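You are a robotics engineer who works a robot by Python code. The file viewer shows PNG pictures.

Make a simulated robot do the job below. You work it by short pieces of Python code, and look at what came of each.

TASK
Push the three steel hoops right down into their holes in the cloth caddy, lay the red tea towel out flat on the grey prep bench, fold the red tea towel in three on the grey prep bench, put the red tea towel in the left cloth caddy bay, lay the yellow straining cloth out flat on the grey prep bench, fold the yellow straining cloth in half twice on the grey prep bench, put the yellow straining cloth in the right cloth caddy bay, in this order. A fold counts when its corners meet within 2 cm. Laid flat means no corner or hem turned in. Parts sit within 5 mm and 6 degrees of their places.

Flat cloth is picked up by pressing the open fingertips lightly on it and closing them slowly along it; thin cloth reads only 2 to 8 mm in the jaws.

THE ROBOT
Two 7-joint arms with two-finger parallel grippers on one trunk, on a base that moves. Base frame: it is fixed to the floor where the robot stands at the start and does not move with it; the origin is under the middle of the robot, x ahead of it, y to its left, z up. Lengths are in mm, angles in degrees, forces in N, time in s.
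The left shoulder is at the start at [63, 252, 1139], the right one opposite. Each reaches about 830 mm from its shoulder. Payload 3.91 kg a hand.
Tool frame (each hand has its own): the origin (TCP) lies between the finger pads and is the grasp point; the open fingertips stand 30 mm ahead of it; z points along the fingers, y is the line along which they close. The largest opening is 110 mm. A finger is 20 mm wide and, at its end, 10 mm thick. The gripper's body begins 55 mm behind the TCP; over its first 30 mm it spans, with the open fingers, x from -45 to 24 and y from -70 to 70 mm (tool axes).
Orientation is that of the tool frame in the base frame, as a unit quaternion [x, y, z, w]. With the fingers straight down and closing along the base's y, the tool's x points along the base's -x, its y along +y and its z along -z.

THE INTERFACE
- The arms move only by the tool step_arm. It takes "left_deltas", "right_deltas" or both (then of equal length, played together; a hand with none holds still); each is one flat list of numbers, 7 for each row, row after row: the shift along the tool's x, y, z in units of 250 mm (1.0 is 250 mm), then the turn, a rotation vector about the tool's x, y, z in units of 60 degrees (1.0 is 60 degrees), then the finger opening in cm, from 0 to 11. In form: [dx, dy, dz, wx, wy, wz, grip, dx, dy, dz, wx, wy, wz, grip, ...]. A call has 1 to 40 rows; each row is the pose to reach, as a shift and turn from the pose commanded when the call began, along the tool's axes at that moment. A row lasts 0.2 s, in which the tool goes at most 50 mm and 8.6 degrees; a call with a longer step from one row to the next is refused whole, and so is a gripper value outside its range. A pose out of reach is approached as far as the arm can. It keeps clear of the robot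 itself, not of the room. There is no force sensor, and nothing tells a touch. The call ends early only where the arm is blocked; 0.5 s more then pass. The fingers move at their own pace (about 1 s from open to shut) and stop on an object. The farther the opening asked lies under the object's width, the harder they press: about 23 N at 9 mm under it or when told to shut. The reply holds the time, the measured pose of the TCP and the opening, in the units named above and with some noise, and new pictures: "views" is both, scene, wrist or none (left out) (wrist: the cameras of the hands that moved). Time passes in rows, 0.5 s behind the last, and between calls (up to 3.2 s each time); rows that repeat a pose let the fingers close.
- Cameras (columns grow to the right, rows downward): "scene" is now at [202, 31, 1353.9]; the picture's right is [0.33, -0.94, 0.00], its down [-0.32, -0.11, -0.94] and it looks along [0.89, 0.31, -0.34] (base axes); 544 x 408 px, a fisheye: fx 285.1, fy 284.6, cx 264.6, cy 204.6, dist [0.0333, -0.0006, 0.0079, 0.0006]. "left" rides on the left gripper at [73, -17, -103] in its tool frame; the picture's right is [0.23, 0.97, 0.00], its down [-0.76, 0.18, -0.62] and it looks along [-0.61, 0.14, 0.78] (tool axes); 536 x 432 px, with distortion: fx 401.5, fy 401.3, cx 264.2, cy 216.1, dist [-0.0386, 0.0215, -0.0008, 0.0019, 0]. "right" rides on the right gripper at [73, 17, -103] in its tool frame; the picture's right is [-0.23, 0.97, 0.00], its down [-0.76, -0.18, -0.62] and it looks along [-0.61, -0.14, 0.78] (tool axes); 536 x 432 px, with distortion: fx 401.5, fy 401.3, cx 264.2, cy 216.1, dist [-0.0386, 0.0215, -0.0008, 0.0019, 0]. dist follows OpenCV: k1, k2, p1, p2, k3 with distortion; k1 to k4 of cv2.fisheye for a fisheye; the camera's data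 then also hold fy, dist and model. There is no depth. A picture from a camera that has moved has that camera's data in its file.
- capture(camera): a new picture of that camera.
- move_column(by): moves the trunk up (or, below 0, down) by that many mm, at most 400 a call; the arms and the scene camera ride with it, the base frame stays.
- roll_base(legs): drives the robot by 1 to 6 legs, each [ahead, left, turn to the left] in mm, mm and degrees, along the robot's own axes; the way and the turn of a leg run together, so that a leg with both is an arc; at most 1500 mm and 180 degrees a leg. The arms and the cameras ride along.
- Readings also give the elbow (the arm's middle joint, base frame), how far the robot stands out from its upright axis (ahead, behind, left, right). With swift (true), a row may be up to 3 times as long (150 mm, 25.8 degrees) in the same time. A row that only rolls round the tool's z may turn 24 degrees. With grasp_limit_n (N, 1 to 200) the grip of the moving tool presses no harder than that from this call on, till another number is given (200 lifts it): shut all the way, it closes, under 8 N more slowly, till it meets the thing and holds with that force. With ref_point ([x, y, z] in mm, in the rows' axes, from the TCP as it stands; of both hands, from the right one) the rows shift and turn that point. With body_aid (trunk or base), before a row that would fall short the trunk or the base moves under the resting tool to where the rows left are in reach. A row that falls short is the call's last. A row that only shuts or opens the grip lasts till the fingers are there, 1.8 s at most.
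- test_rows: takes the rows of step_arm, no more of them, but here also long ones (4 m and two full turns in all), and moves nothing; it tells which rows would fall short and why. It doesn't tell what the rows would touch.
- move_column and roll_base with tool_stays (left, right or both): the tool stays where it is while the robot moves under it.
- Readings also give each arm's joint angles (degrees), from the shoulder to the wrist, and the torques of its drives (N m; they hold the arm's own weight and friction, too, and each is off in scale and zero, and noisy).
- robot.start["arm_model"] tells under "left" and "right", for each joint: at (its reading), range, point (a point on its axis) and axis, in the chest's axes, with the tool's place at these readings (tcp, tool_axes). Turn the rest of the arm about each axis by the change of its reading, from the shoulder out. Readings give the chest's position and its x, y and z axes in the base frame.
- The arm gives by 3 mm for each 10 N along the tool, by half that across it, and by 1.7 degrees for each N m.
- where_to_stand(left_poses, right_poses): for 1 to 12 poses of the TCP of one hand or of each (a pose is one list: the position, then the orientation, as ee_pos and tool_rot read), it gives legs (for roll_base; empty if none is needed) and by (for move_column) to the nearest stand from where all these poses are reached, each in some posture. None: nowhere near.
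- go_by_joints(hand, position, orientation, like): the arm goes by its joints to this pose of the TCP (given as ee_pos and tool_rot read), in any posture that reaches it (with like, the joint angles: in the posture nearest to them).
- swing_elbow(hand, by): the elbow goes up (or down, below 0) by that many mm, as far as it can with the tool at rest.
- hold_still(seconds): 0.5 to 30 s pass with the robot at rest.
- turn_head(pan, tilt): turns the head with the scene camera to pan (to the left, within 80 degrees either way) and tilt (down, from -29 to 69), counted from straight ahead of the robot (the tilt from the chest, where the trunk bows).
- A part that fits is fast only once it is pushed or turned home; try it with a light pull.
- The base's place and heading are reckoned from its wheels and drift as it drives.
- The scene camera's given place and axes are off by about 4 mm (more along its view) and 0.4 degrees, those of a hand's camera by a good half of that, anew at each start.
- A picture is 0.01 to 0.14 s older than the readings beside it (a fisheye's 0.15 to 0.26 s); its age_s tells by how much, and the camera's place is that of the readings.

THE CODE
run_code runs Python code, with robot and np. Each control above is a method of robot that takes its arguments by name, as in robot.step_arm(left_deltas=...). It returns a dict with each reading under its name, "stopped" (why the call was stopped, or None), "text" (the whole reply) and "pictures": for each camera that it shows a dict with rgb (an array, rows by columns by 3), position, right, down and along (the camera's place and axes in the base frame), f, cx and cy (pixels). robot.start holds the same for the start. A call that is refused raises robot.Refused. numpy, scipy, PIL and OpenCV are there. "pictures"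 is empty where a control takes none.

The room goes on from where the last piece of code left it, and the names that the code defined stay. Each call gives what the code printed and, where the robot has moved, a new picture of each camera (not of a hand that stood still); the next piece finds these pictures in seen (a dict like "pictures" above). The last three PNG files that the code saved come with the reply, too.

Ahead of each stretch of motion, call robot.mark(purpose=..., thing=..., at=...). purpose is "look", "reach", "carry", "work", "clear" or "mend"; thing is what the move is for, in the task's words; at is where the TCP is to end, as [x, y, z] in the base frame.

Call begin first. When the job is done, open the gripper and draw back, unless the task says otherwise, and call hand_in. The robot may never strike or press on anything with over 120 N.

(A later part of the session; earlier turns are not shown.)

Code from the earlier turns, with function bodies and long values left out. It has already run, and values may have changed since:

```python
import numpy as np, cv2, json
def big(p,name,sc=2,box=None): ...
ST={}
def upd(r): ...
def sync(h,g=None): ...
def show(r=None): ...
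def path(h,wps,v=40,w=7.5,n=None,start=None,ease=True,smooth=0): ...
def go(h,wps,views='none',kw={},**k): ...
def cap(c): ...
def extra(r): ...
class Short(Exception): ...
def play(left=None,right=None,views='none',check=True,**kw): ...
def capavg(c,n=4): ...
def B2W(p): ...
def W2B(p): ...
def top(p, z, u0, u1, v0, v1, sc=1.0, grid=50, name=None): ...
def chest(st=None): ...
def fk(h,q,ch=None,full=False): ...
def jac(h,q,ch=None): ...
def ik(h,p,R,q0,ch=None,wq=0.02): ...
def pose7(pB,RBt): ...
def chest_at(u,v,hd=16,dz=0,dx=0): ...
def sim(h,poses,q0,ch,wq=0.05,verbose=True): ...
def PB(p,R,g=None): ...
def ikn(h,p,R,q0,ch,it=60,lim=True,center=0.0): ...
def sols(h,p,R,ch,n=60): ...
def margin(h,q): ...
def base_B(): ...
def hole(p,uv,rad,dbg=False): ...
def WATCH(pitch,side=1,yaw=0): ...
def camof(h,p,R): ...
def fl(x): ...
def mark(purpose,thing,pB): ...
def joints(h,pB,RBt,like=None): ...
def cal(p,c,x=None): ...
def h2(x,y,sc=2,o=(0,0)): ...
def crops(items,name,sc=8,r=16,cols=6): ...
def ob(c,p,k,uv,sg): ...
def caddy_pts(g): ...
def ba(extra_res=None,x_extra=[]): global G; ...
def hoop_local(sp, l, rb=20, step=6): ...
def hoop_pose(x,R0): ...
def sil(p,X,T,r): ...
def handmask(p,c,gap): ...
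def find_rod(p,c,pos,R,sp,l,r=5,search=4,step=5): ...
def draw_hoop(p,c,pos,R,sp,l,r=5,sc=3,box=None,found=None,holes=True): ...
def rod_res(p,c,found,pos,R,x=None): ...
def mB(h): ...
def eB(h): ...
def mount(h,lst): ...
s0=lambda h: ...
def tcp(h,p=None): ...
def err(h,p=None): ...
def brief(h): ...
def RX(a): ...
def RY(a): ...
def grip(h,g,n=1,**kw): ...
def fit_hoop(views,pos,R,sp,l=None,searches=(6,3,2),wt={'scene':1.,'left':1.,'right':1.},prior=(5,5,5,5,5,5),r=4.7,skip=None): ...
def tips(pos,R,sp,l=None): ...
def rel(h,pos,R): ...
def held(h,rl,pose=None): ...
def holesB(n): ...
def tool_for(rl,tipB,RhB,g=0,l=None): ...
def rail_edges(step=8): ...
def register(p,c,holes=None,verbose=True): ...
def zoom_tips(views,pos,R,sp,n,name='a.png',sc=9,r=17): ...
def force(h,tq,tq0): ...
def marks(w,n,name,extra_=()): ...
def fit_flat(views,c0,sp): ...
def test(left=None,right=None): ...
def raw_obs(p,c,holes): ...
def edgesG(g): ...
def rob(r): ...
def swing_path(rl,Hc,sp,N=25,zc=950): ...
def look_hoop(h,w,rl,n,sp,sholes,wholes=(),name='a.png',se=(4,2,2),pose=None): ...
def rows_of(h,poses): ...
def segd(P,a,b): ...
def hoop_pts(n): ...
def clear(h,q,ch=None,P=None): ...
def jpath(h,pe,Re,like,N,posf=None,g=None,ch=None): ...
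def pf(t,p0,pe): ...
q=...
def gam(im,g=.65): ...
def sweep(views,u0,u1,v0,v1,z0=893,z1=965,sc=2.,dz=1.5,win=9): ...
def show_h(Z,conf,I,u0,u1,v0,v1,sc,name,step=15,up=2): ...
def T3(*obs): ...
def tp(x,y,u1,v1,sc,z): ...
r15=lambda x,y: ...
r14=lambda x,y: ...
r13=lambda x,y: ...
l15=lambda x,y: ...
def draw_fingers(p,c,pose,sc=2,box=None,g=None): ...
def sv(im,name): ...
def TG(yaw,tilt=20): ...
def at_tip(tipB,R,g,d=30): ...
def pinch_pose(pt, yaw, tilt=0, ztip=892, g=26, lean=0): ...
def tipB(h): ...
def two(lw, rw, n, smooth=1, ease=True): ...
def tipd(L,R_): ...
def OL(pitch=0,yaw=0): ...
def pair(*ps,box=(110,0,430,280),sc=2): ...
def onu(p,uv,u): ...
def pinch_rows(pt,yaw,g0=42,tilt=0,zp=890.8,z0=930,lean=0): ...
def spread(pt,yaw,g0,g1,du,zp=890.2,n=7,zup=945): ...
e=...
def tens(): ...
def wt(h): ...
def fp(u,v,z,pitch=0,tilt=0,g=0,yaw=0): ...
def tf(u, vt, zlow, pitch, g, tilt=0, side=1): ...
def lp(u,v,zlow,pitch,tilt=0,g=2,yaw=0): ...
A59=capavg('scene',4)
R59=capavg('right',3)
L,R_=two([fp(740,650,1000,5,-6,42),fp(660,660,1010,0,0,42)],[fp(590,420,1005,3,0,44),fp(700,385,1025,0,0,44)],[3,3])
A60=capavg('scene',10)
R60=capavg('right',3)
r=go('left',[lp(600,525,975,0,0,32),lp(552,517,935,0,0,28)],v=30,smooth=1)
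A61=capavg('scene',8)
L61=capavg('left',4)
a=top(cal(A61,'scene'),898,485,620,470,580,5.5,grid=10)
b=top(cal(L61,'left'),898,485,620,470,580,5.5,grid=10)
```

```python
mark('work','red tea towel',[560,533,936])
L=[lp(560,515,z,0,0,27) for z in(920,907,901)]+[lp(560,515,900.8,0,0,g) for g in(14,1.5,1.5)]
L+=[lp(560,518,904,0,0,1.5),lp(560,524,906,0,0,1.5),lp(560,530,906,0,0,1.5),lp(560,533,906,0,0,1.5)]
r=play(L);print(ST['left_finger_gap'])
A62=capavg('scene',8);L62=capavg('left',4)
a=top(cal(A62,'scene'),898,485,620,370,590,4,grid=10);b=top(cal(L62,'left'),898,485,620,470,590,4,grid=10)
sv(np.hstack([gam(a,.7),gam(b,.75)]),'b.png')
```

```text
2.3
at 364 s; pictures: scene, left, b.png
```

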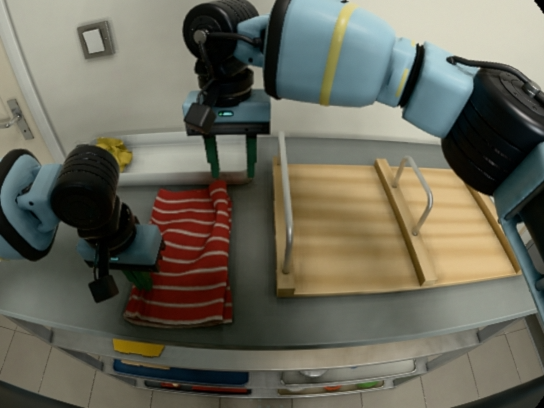

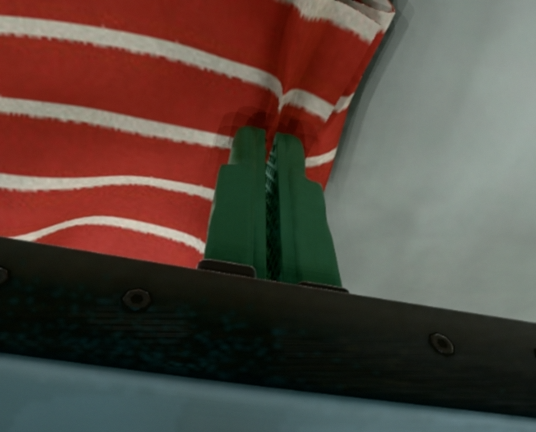

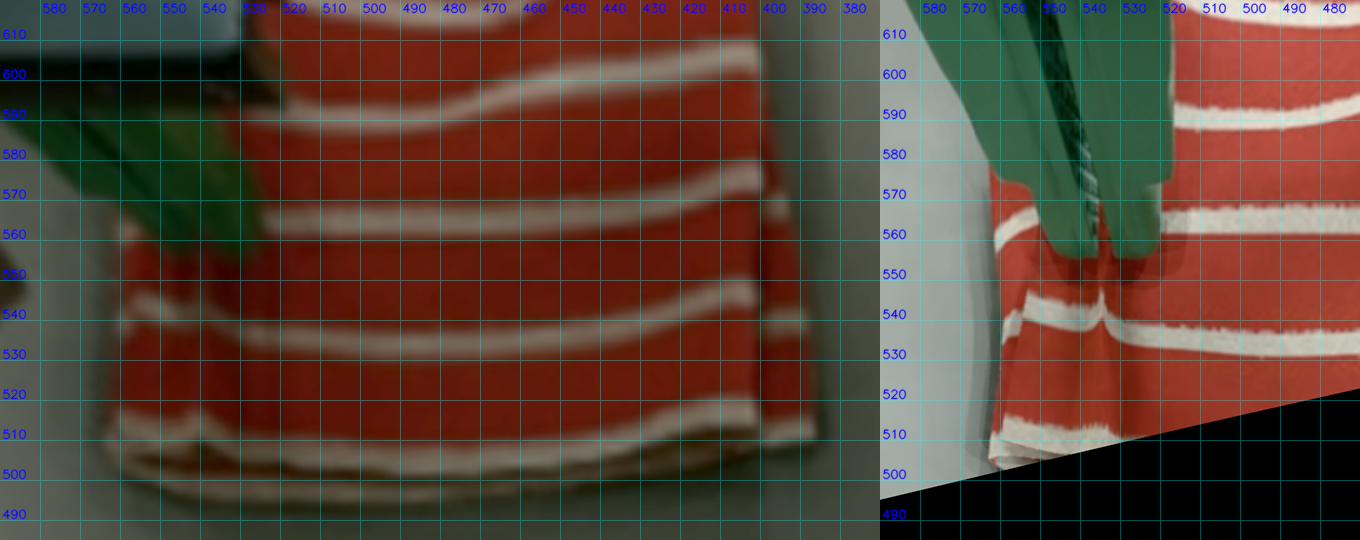

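```python
L=[lp(560,529,904,0,0,1.5),lp(560,525.5,901,0,0,1.5),lp(560,525.5,900,0,0,1.5)]
r=play(L)
mark('clear','red tea towel',[530,440,975])
L=[lp(560,525.5,900.5,0,0,g) for g in(12,22)]+[lp(560,525.5,912,0,0,24),lp(557,520,935,0,0,26)]+path('left',[lp(545,480,955,0,0,36),lp(524,425,945,0,0,42)],start=lp(557,520,935,0,0,26),v=30)
r=play(L)
A63=capavg('scene',8);L63=capavg('left',4)
a=top(cal(A63,'scene'),898,485,840,370,590,2.8,grid=10);b=top(cal(L63,'left'),898,485,840,370,590,2.8,grid=10)
sv(np.hstack([gam(a,.7),gam(b,.75)]),'b.png')
```

```text
at 368 s; pictures: scene, left, b.png
```

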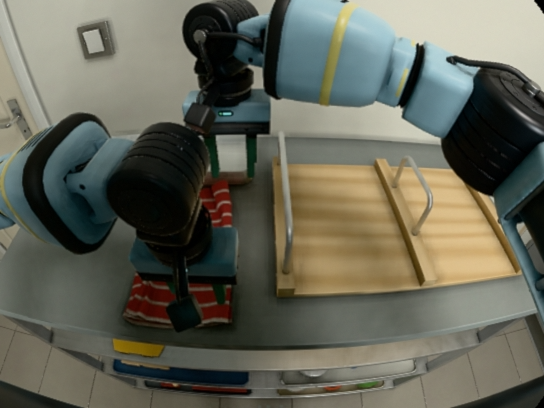

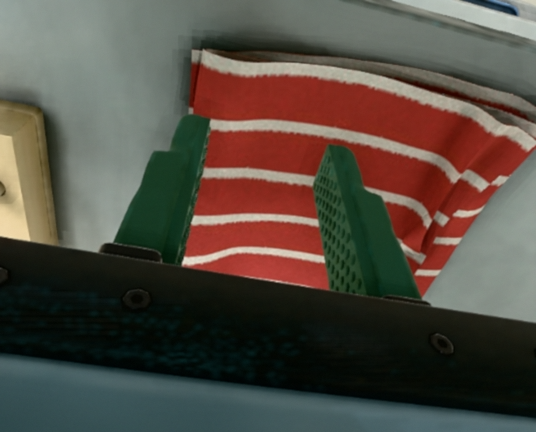

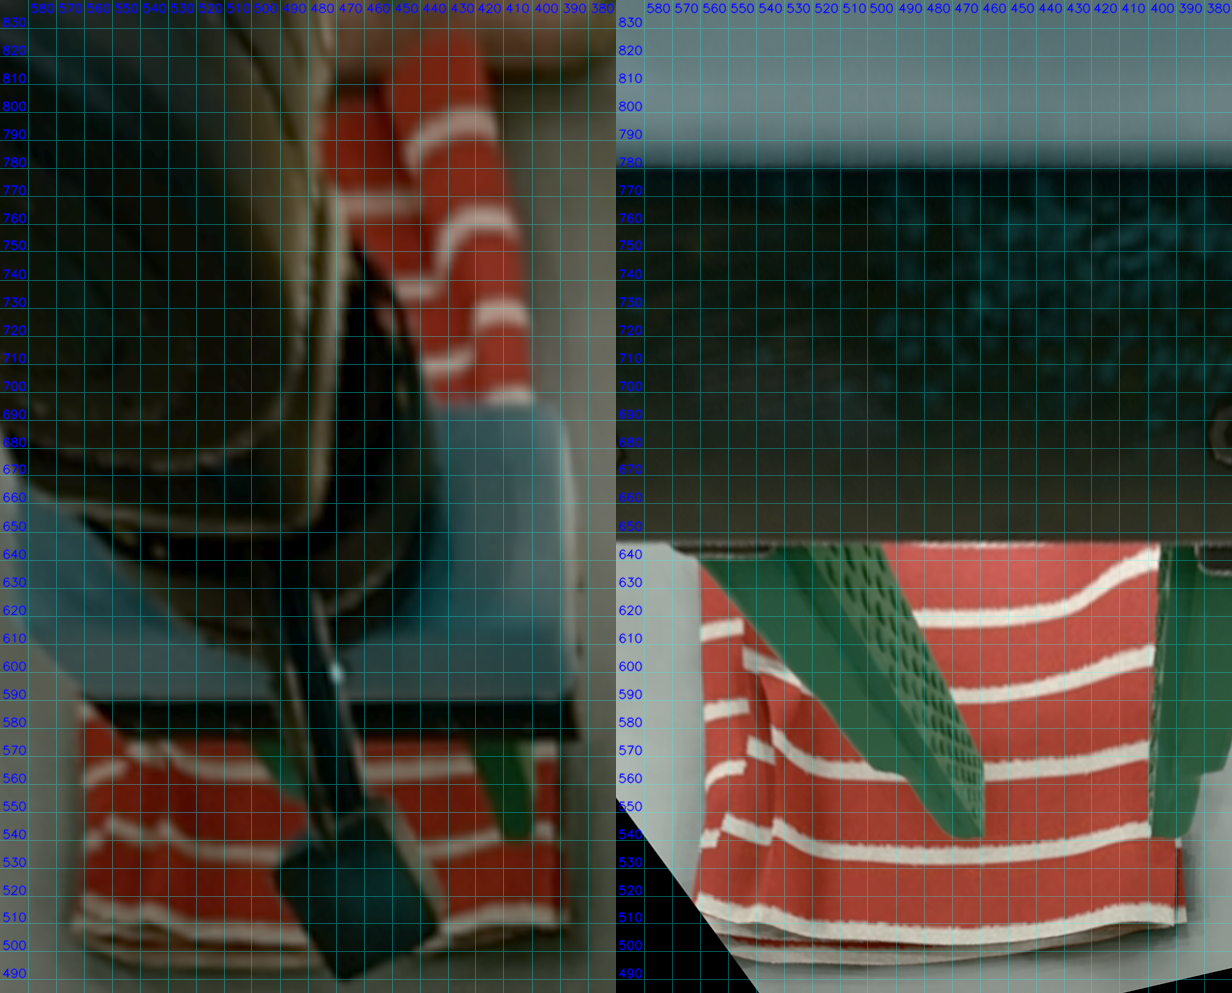

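```python
mark('reach','red tea towel',[795,430,925])
r=go('right',[fp(775,392,1005,8,30,44)],v=25,w=6)
R64=capavg('right',5)
big(gam(R64['rgb'],.8),'a.png',3,(130,0,536,300))
top(cal(R64,'right'),894,720,840,370,480,7,grid=10,name='b.png');print(W2B(R64['position']))
```

```text
[ 684.15  345.92 1118.3 ]
at 370 s; pictures: scene, right, a.png, b.png
```

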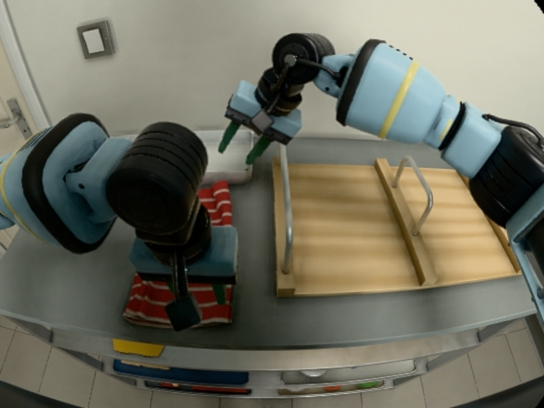

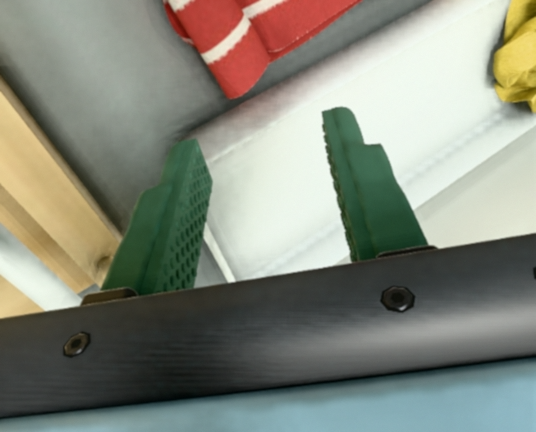

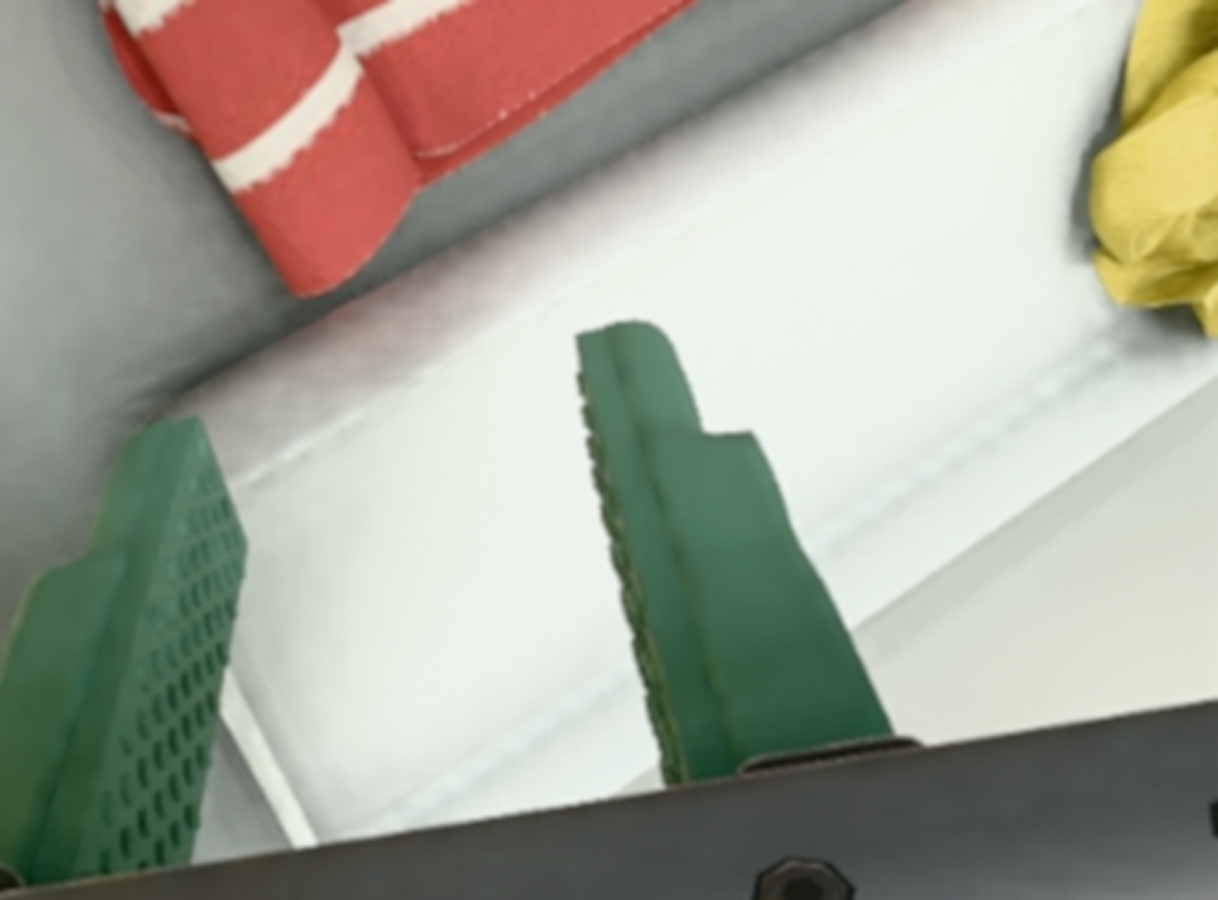

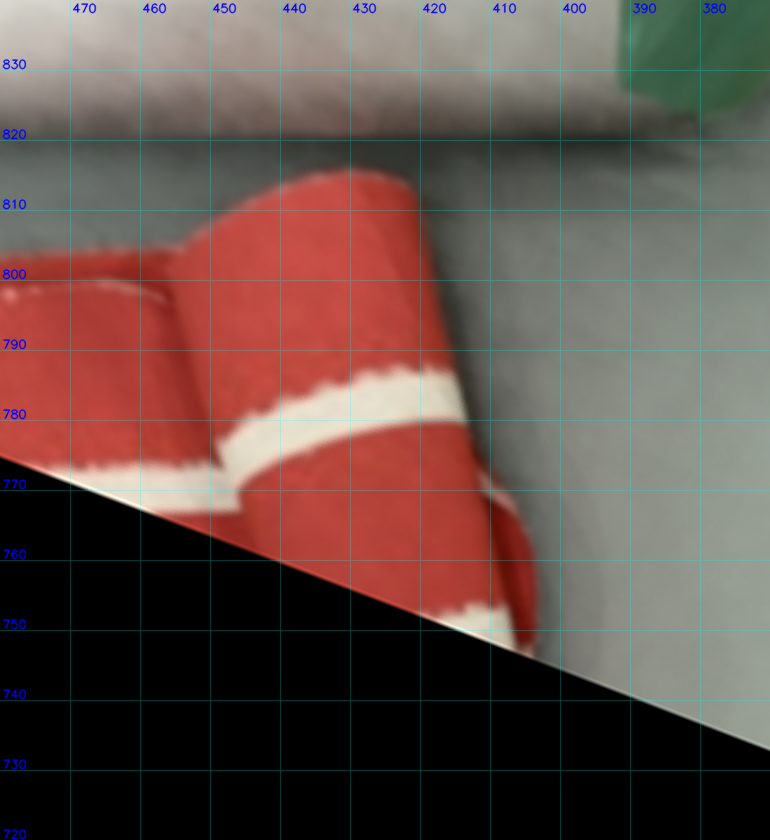

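```python
ims=[gam(top(cal(x,'scene'),898,690,840,380,600,3.6,grid=10),.7) for x in(A60,A61,A62)]
ims.append(top(cal(R64,'right'),898,690,840,380,600,3.6,grid=10))
sv(np.vstack([np.hstack(ims[:2]),np.hstack(ims[2:])]),'a.png')
```

```text
at 370 s; pictures: a.png
```

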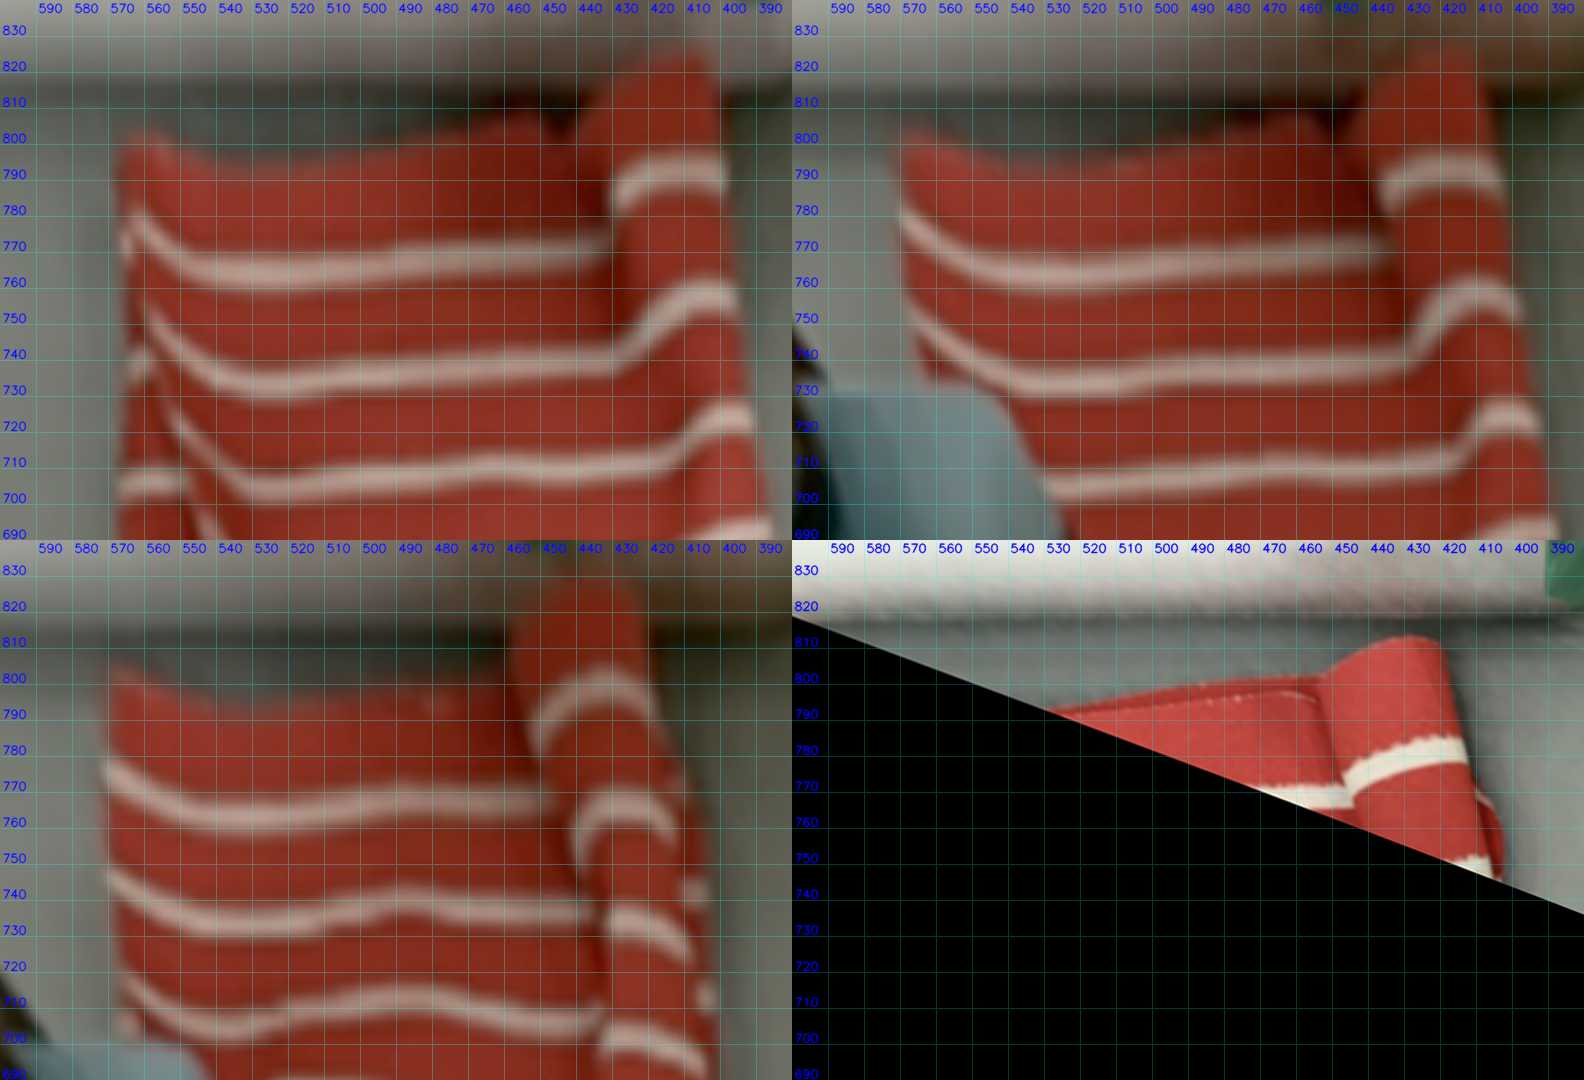

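```python
mark('reach','red tea towel',[520,419,923])
L,R_=two([lp(524,421,940,8,0,42),lp(524,419,932,10,0,42)],[lp(775,425,965,10,10,44),lp(774,440,936,10,0,44)],[3,3])
la=[lp(524,419,z,10,0,42) for z in(915,902,896,893.2,893.2)];ra=[lp(774,440,z,10,0,44) for z in(915,902,896,893.4,893.4)]
print(test(L+la,R_+ra))
```

```text
right hand would fall short: row 8, 9, 10 (row 8: the arm would meet the robot's body; short by 7.0 mm and 0.0 degrees; the last pose is in reach with the trunk moved by -50.0 mm; with body_aid the robot looks for a place from which the rows are in reach)
at 370 s; pictures: scene
```

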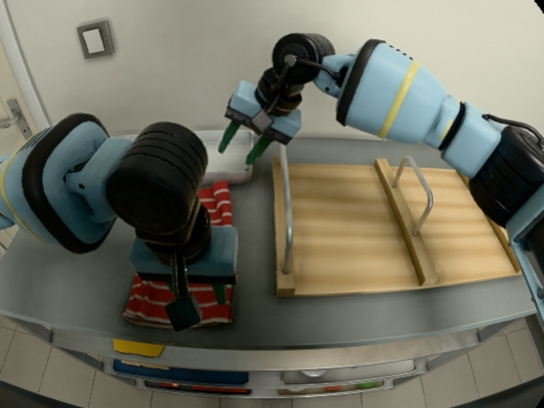

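```python
L,R_=two([lp(525,421,940,9,0,42),lp(526,419,932,13,0,42)],[lp(775,425,965,10,10,44),lp(774,440,936,10,0,44)],[3,3])
r=play(L,R_)
la=[lp(526,419,z,13,0,42) for z in(915,902,896,893.2,893.2)];ra=[lp(774,440,z,10,0,44) for z in(915,902,896,893.4,893.4)]
print(test(la,ra));show()
q,e=ik('right',ra[-1][0],ra[-1][1],ST['right_joint angles']);print(q,e,clear('right',q))
L65=capavg('left',2);R65=capavg('right',2)
a=top(cal(R65,'right'),898,730,840,380,490,6,grid=10);b=top(cal(L65,'left'),898,480,590,370,480,6,grid=10)
sv(np.hstack([gam(a,.8),gam(b,.8)]),'b.png')
```

```text
Traceback (most recent call last):
  File "code143", line 2, in <module>
    r=play(L,R_)
  File "code5", line 12, in play
    if 'fall short' in t: raise Short(t)
                          ^^^^^^^^^^^^^^
Short: right hand would fall short: row 8 (row 8: the arm would meet the robot's body; short by 7.0 mm and 0.0 degrees; no clear posture reaches the last pose from here; it does with the base 100.0 mm ahead and 0.0 to the left; it does with the tool turned by [13.0, -7.0, 2.0] degrees about the base axes; with body_aid the robot looks for a place from which the rows are in reach)
at 370 s; pictures: scene
```

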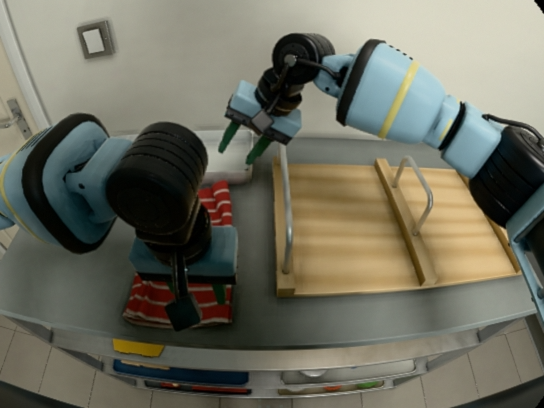

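```python
L,R_=two([lp(526,419,934,14,0,42)],[lp(775,428,958,10,12,44)],[4])
r=play(L,R_)
la=[lp(526,419,z,14,0,42) for z in(928,915,902,896,893.2,893.2)];ra=[lp(774,436,940,10,5,44)]+[lp(774,440,z,10,0,44) for z in(920,903,896,893.4,893.4)]
print(test(la,ra));show()
q,e=ik('right',ra[-1][0],ra[-1][1],ST['right_joint angles']);print(q,e,clear('right',q))
L65=capavg('left',2);R65=capavg('right',2)
a=top(cal(R65,'right'),898,730,840,380,490,6,grid=10);b=top(cal(L65,'left'),898,480,590,370,480,6,grid=10)
sv(np.hstack([gam(a,.8),gam(b,.8)]),'b.png')
```

```text
right hand would fall short: row 2, 3, 4 (row 2: the arm would meet the robot's body; short by 5.0 mm and 1.0 degrees; the last pose is in reach with the trunk moved by -50.0 mm; with body_aid the robot looks for a place from which the rows are in reach)
left [384.9 545.3 965.5] z [0.237, 0.069, -0.969] y [-0.276, 0.961, 0.001] gap 42.2 err [ 1.74 -0.45 -0.03] rerr 0.3
   q [112.5, 28.8, -85.8, 134.9, 75.7, -97.7, 104.6] tq [20.24, -0.02, 5.89, 0.94, -0.32, 0.17, 0.05] elb [308.4, 837.7, 1129.7]
right [625.  615.8 995.3] z [0.109, 0.248, -0.963] y [-0.27, 0.939, 0.212] gap 43.6 err [ 1.31 -1.9   0.47] rerr 0.2
   q [119.3, -3.7, -89.3, 54.8, -89.9, 76.8, -120.1] tq [22.29, 0.32, 6.5, -0.15, -0.04, -0.3, 0.05] elb [491.1, 280.7, 1166.6]
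t 371.5 stopped None base [58.7, 367.7, 16.0] chest [104.3, 378.7, 1153.9] trunk [-406.0, 108.0] out [644.0, 288.0, 448.0, 311.0]
[ 114.65  -17.13  -96.39   37.05  -94.21   79.56 -124.88] 0.01243004667483349 (np.float64(123.0), np.float64(114.0), np.float64(133.0))
at 371 s; pictures: scene, right, left, b.png
```

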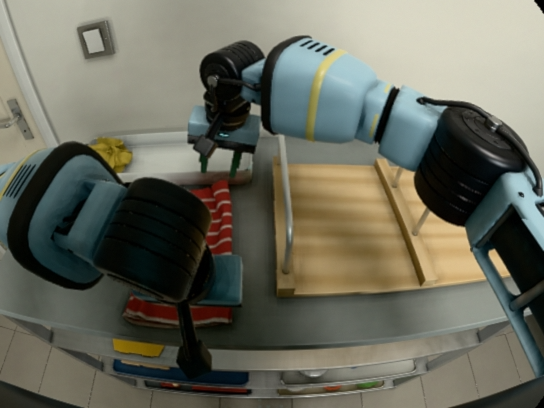

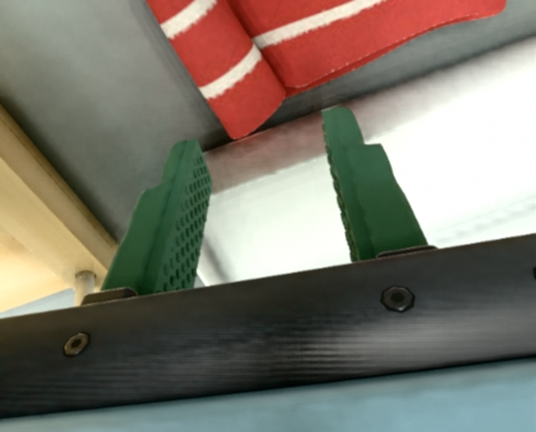

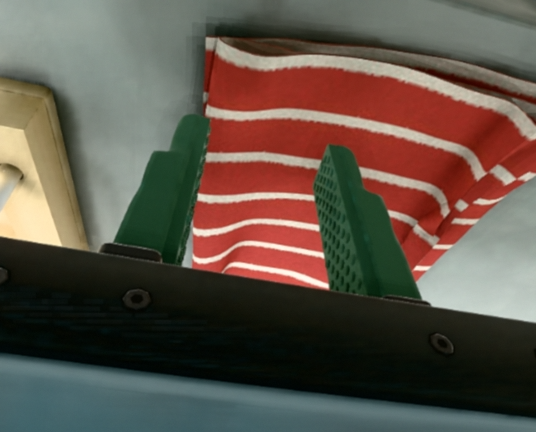

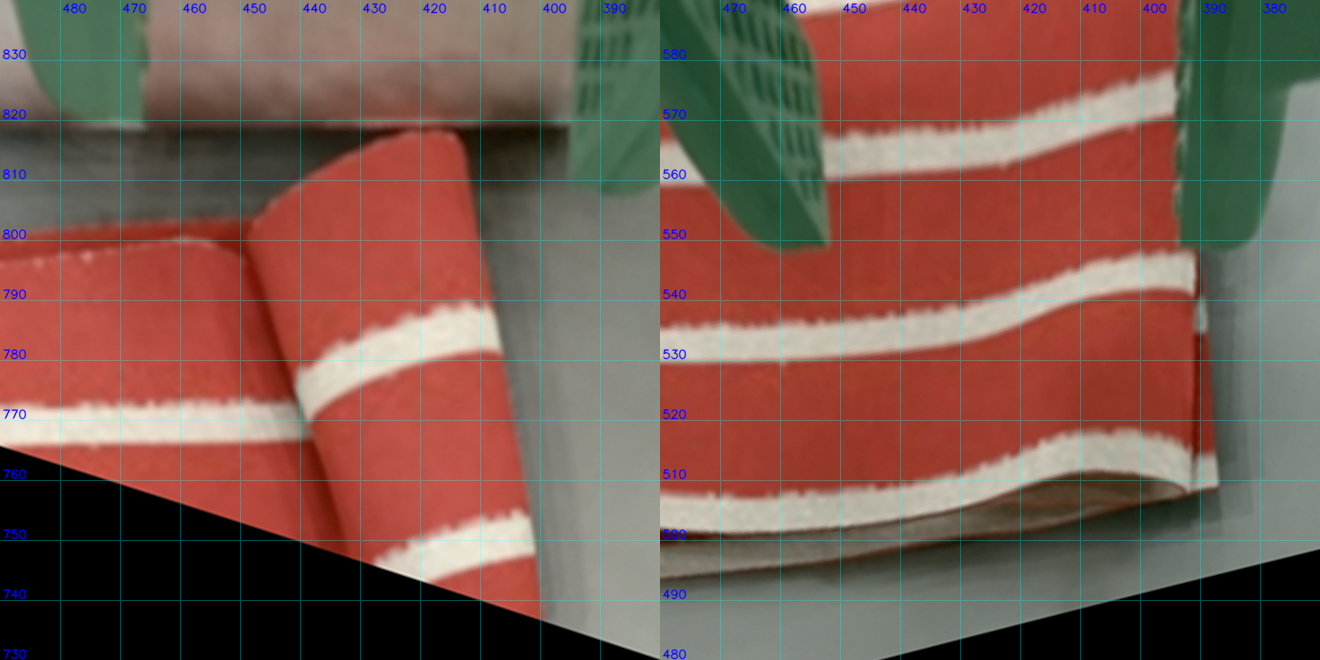

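```python
for pr in(14,18,22,26):
    ra=[lp(776,434,940,(10+pr)/2,5,44)]+[lp(778,438,z,pr,0,44) for z in(920,903,896,893.4,893.4)]
    q,e=ik('right',ra[-1][0],ra[-1][1],ST['right_joint angles'])
    t,Rt,pts,ax=fk('right',q,None,True)
    print(pr,test(la,ra)[:130],q.round(0),clear('right',q),W2B(pts[3]).round(0),W2B(pts[5]).round(0))
t,Rt,pts,ax=fk('left',ST['left_joint angles'],None,True);print(W2B(pts[3]).round(0),W2B(pts[5]).round(0))
```

```text
14 every row is in reach [ 115.  -14.  -98.   44.  -97.   77. -120.] (np.float64(128.0), np.float64(114.0), np.float64(132.0)) [ 538.  194. 1138.] [ 725.  438. 1109.]
18 every row is in reach [ 116.  -12. -100.   51. -100.   75. -114.] (np.float64(132.0), np.float64(113.0), np.float64(131.0)) [ 542.  182. 1141.] [ 710.  438. 1106.]
22 every row is in reach [ 117.  -10. -101.   56. -104.   73. -109.] (np.float64(135.0), np.float64(111.0), np.float64(131.0)) [ 545.  172. 1144.] [ 696.  438. 1101.]
26 every row is in reach [ 117.   -9. -102.   61. -109.   72. -104.] (np.float64(136.0), np.float64(108.0), np.float64(132.0)) [ 546.  165. 1146.] [ 682.  438. 1095.]
[ 529.  721. 1129.] [ 473.  418. 1150.]
at 371 s; pictures: scene
```

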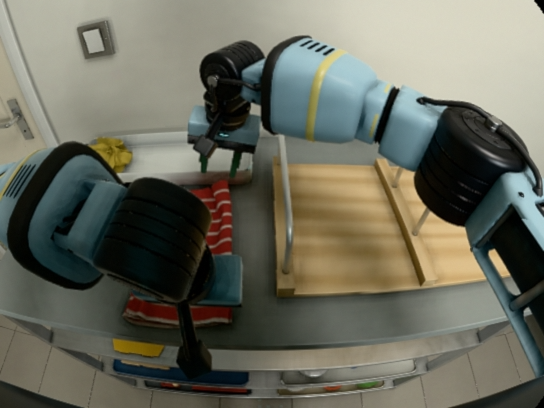

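```python
mark('reach','red tea towel',[519,419,925])
la=[lp(526,419,z,14,0,42) for z in(928,915,902,896,893.2,893.2)];ra=[lp(776,433,940,13,5,44)]+[lp(777,436,z,16,0,44) for z in(920,903,896,893.4,893.4)]
la+=[lp(526,419,893.2,14,0,g) for g in(36,29,22,15,8,0,0)];ra+=[lp(777,436,893.4,16,0,g) for g in(38,31,24,16,8,0,0)]
r=play(la,ra,grasp_limit_n=14);print(ST['left_finger_gap'],ST['right_finger_gap'])
mark('carry','red tea towel',[519,470,1020])
L,R_=two([fp(526,425,925,14),fp(526,470,990,14)],[fp(777,442,925,16),fp(777,482,990,18,8)],[2,3])
r=play(L,R_);print(ST['left_finger_gap'],ST['right_finger_gap'])
A66=capavg('scene',3);L66=capavg('left',2);R66=capavg('right',2)
pair(L66,R66,box=(60,0,476,300),sc=2)
```

```text
3.1 5.2
2.7 5.1
at 379 s; pictures: scene, right, left, a.png
```

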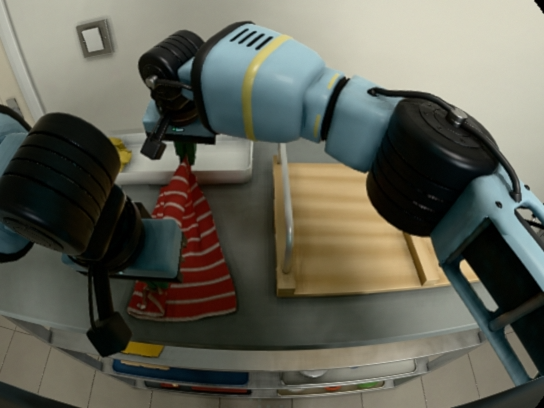

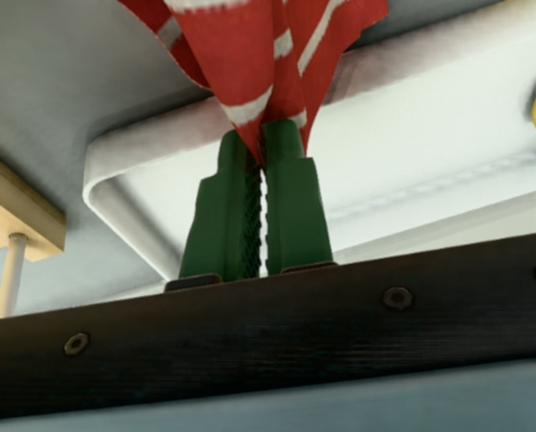

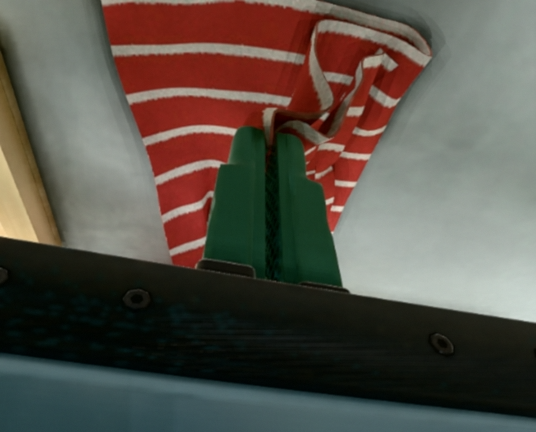

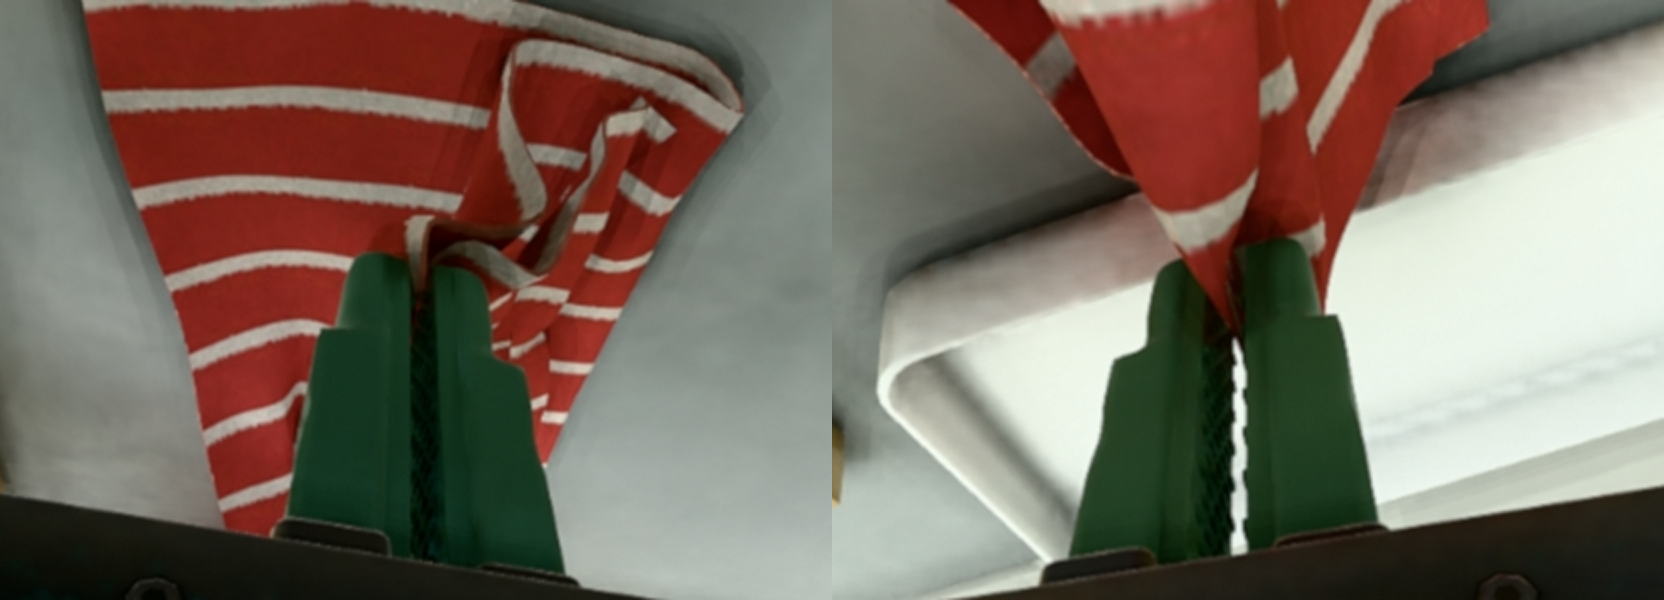

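```python
mark('mend','red tea towel',[519,424,945])
L,R_=two([fp(526,445,930,14),lp(526,438,899,14,0,0)],[fp(777,455,935,16,2),fp(777,448,912,16,2)],[3,3])
r=play(L,R_)
L=[lp(526,436,899,14,0,8),lp(526,434,903,14,0,18),lp(526,432,918,14,0,28),lp(526,426,926,14,2,40),lp(526,424,924,14,3,43)]
r=play(L)
A67=capavg('scene',3);L67=capavg('left',3)
big(gam(L67['rgb'],.8),'a.png',2.5,(100,0,536,290))
top(cal(L67,'left'),894,480,590,370,570,5,grid=10,name='b.png');print(W2B(L67['position']))
```

```text
[ 424.    400.44 1037.6 ]
at 383 s; pictures: scene, right, left, a.png, b.png
```

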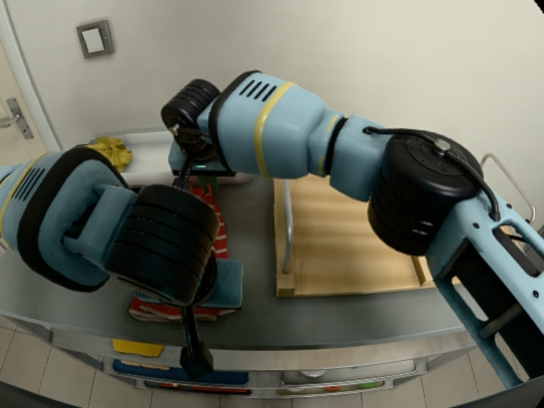

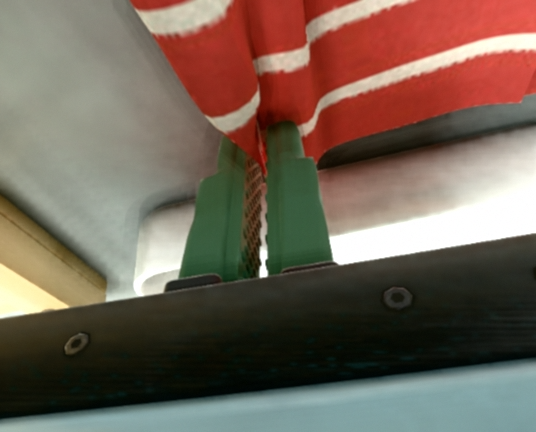

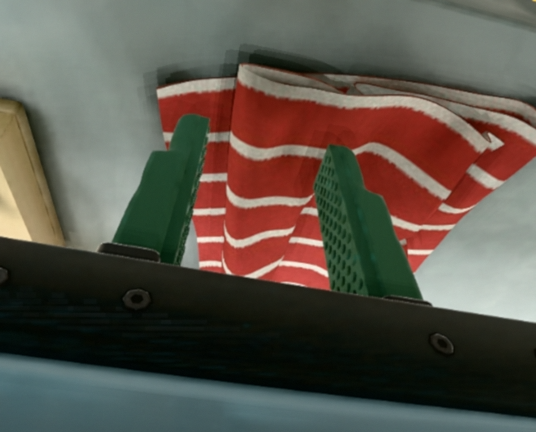

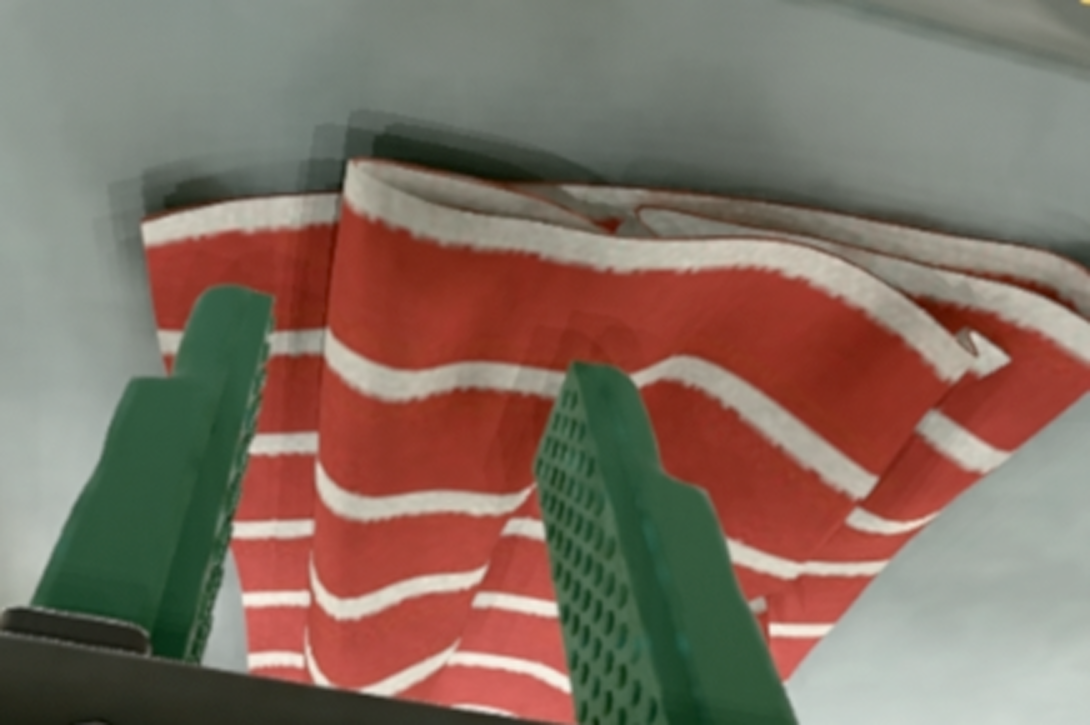

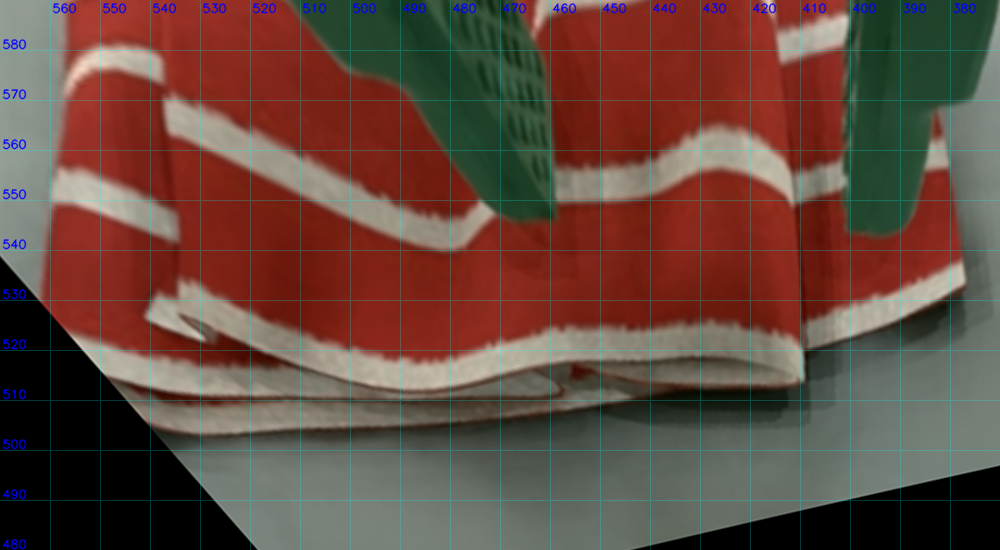

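```python
mark('mend','red tea towel',[535,392,928])
L=[lp(522,420,z,14,0,33) for z in(915,903,897)]+[lp(522,420,896.5,14,0,g) for g in(20,8,1.5,1.5)]
L+=[lp(524,417,905,14,0,1.5),lp(531,405,915,14,0,1.5),lp(537,392,914,14,0,1.5),lp(539,388,908,14,0,1.5),lp(539,390,901,14,0,1.5)]
r=play(L);print(ST['left_finger_gap'],ST['right_finger_gap'])
L68=capavg('left',3)
big(gam(L68['rgb'],.8),'a.png',2.5,(100,0,536,290))
top(cal(L68,'left'),894,480,590,350,550,5,grid=10,name='b.png');print(W2B(L68['position']))
```

```text
2.9 5.1
[ 435.47  371.15 1014.  ]
at 387 s; pictures: scene, left, a.png, b.png
```

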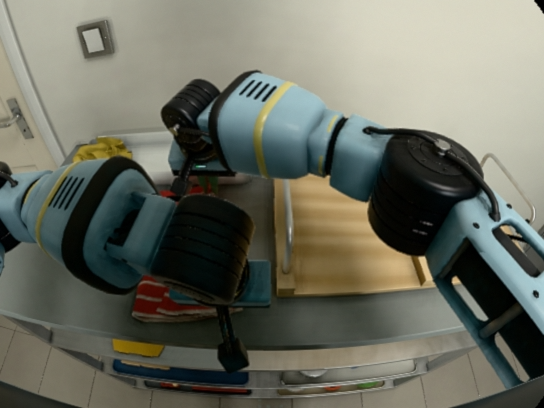

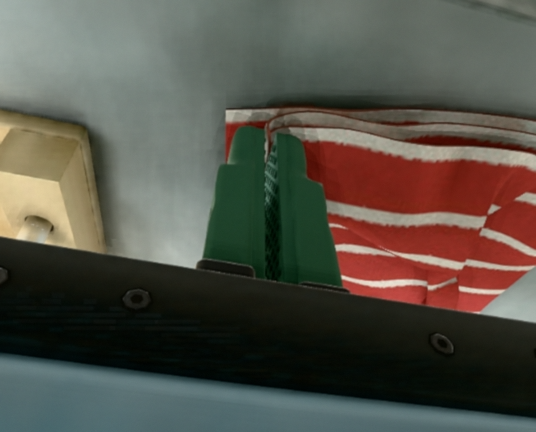

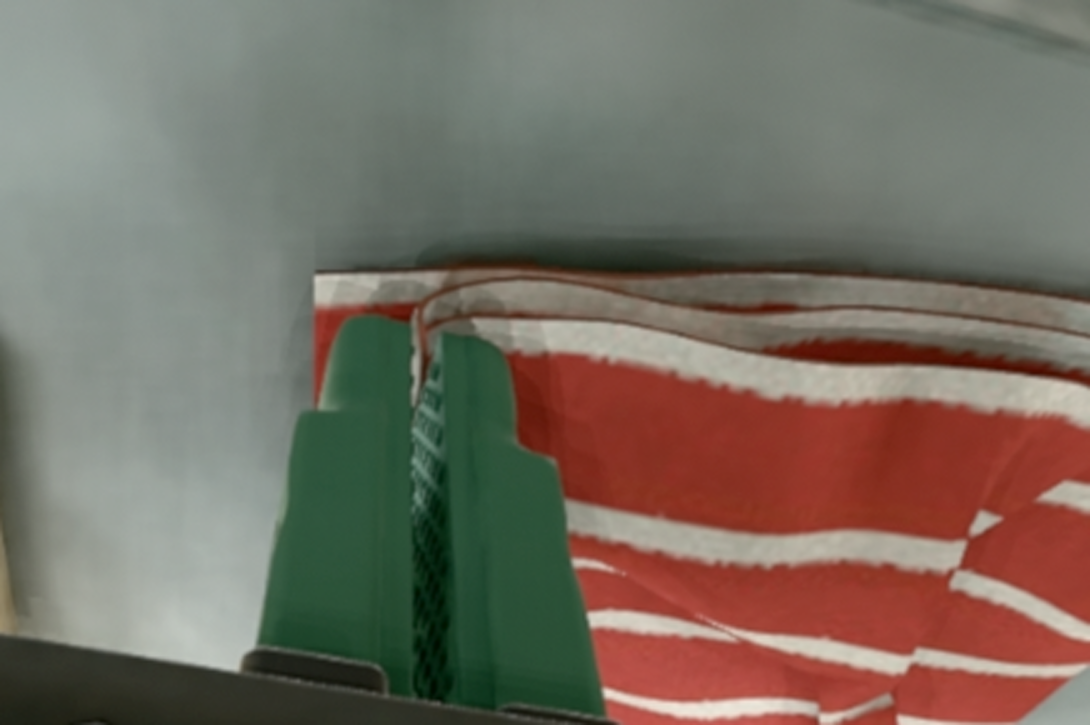

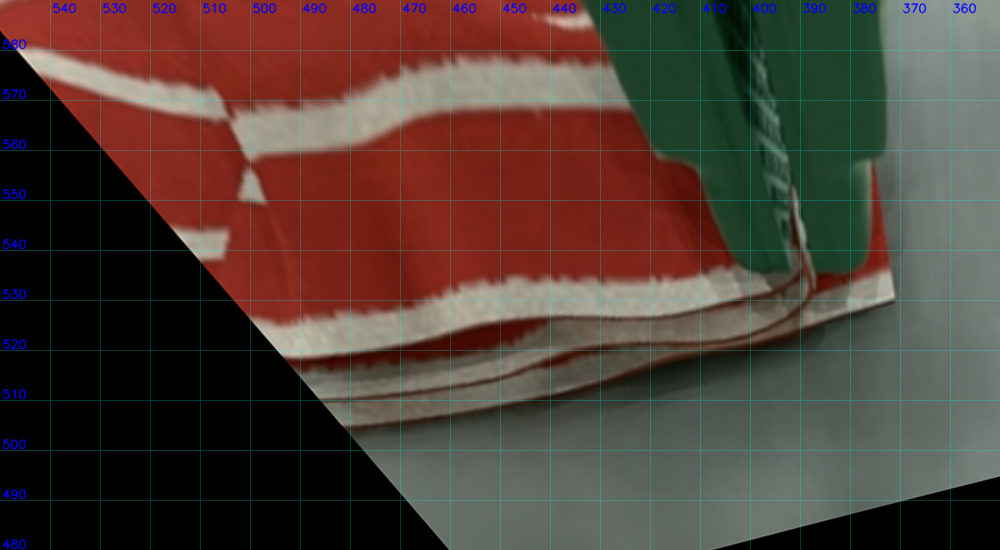

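```python
mark('mend','red tea towel',[539,423,922])
def tl(g,dz=3.0,cap=8): return min(cap,np.degrees(np.arcsin(dz/(g+10))))
def of(u,vo,zl,g,t,pitch=14):
    # outer (-v) finger: pad face at vo, its lowest pad-side corner at zl
    R=RX(t)*OL(pitch,0);c=np.array([u,vo,zl-min(R.apply([x,0,0])[2] for x in(-10,10))])+R.apply([0,g/2,0])
    return at_tip(c,R,g)
L=[of(540,388,901,10,6),of(542,387.5,901,22,10),of(545,387.5,900,36,10),of(546,387.5,895,38,6),of(546,387.5,890.6,38,tl(38)),of(546,387.5,890.5,38,tl(38))]
L+=[of(546,387.5+(38-max(g,4)),890.5,g,tl(g)) for g in(33,27,21,15,9,0,0)]
r=play(L,grasp_limit_n=14);print(ST['left_finger_gap'],ST['right_finger_gap'])
mark('carry','red tea towel',[535,470,1020])
L,R_=two([fp(545,432,925,14,3),fp(538,468,985,14)],[fp(777,455,930,16,2),fp(778,482,985,18,8)],[2,3])
r=play(L,R_);print(ST['left_finger_gap'],ST['right_finger_gap'])
A69=capavg('scene',3);L69=capavg('left',2);R69=capavg('right',2)
pair(L69,R69,box=(60,0,476,300),sc=2)
```

```text
6.9 5.1
6.6 5.1
at 392 s; pictures: scene, right, left, a.png
```

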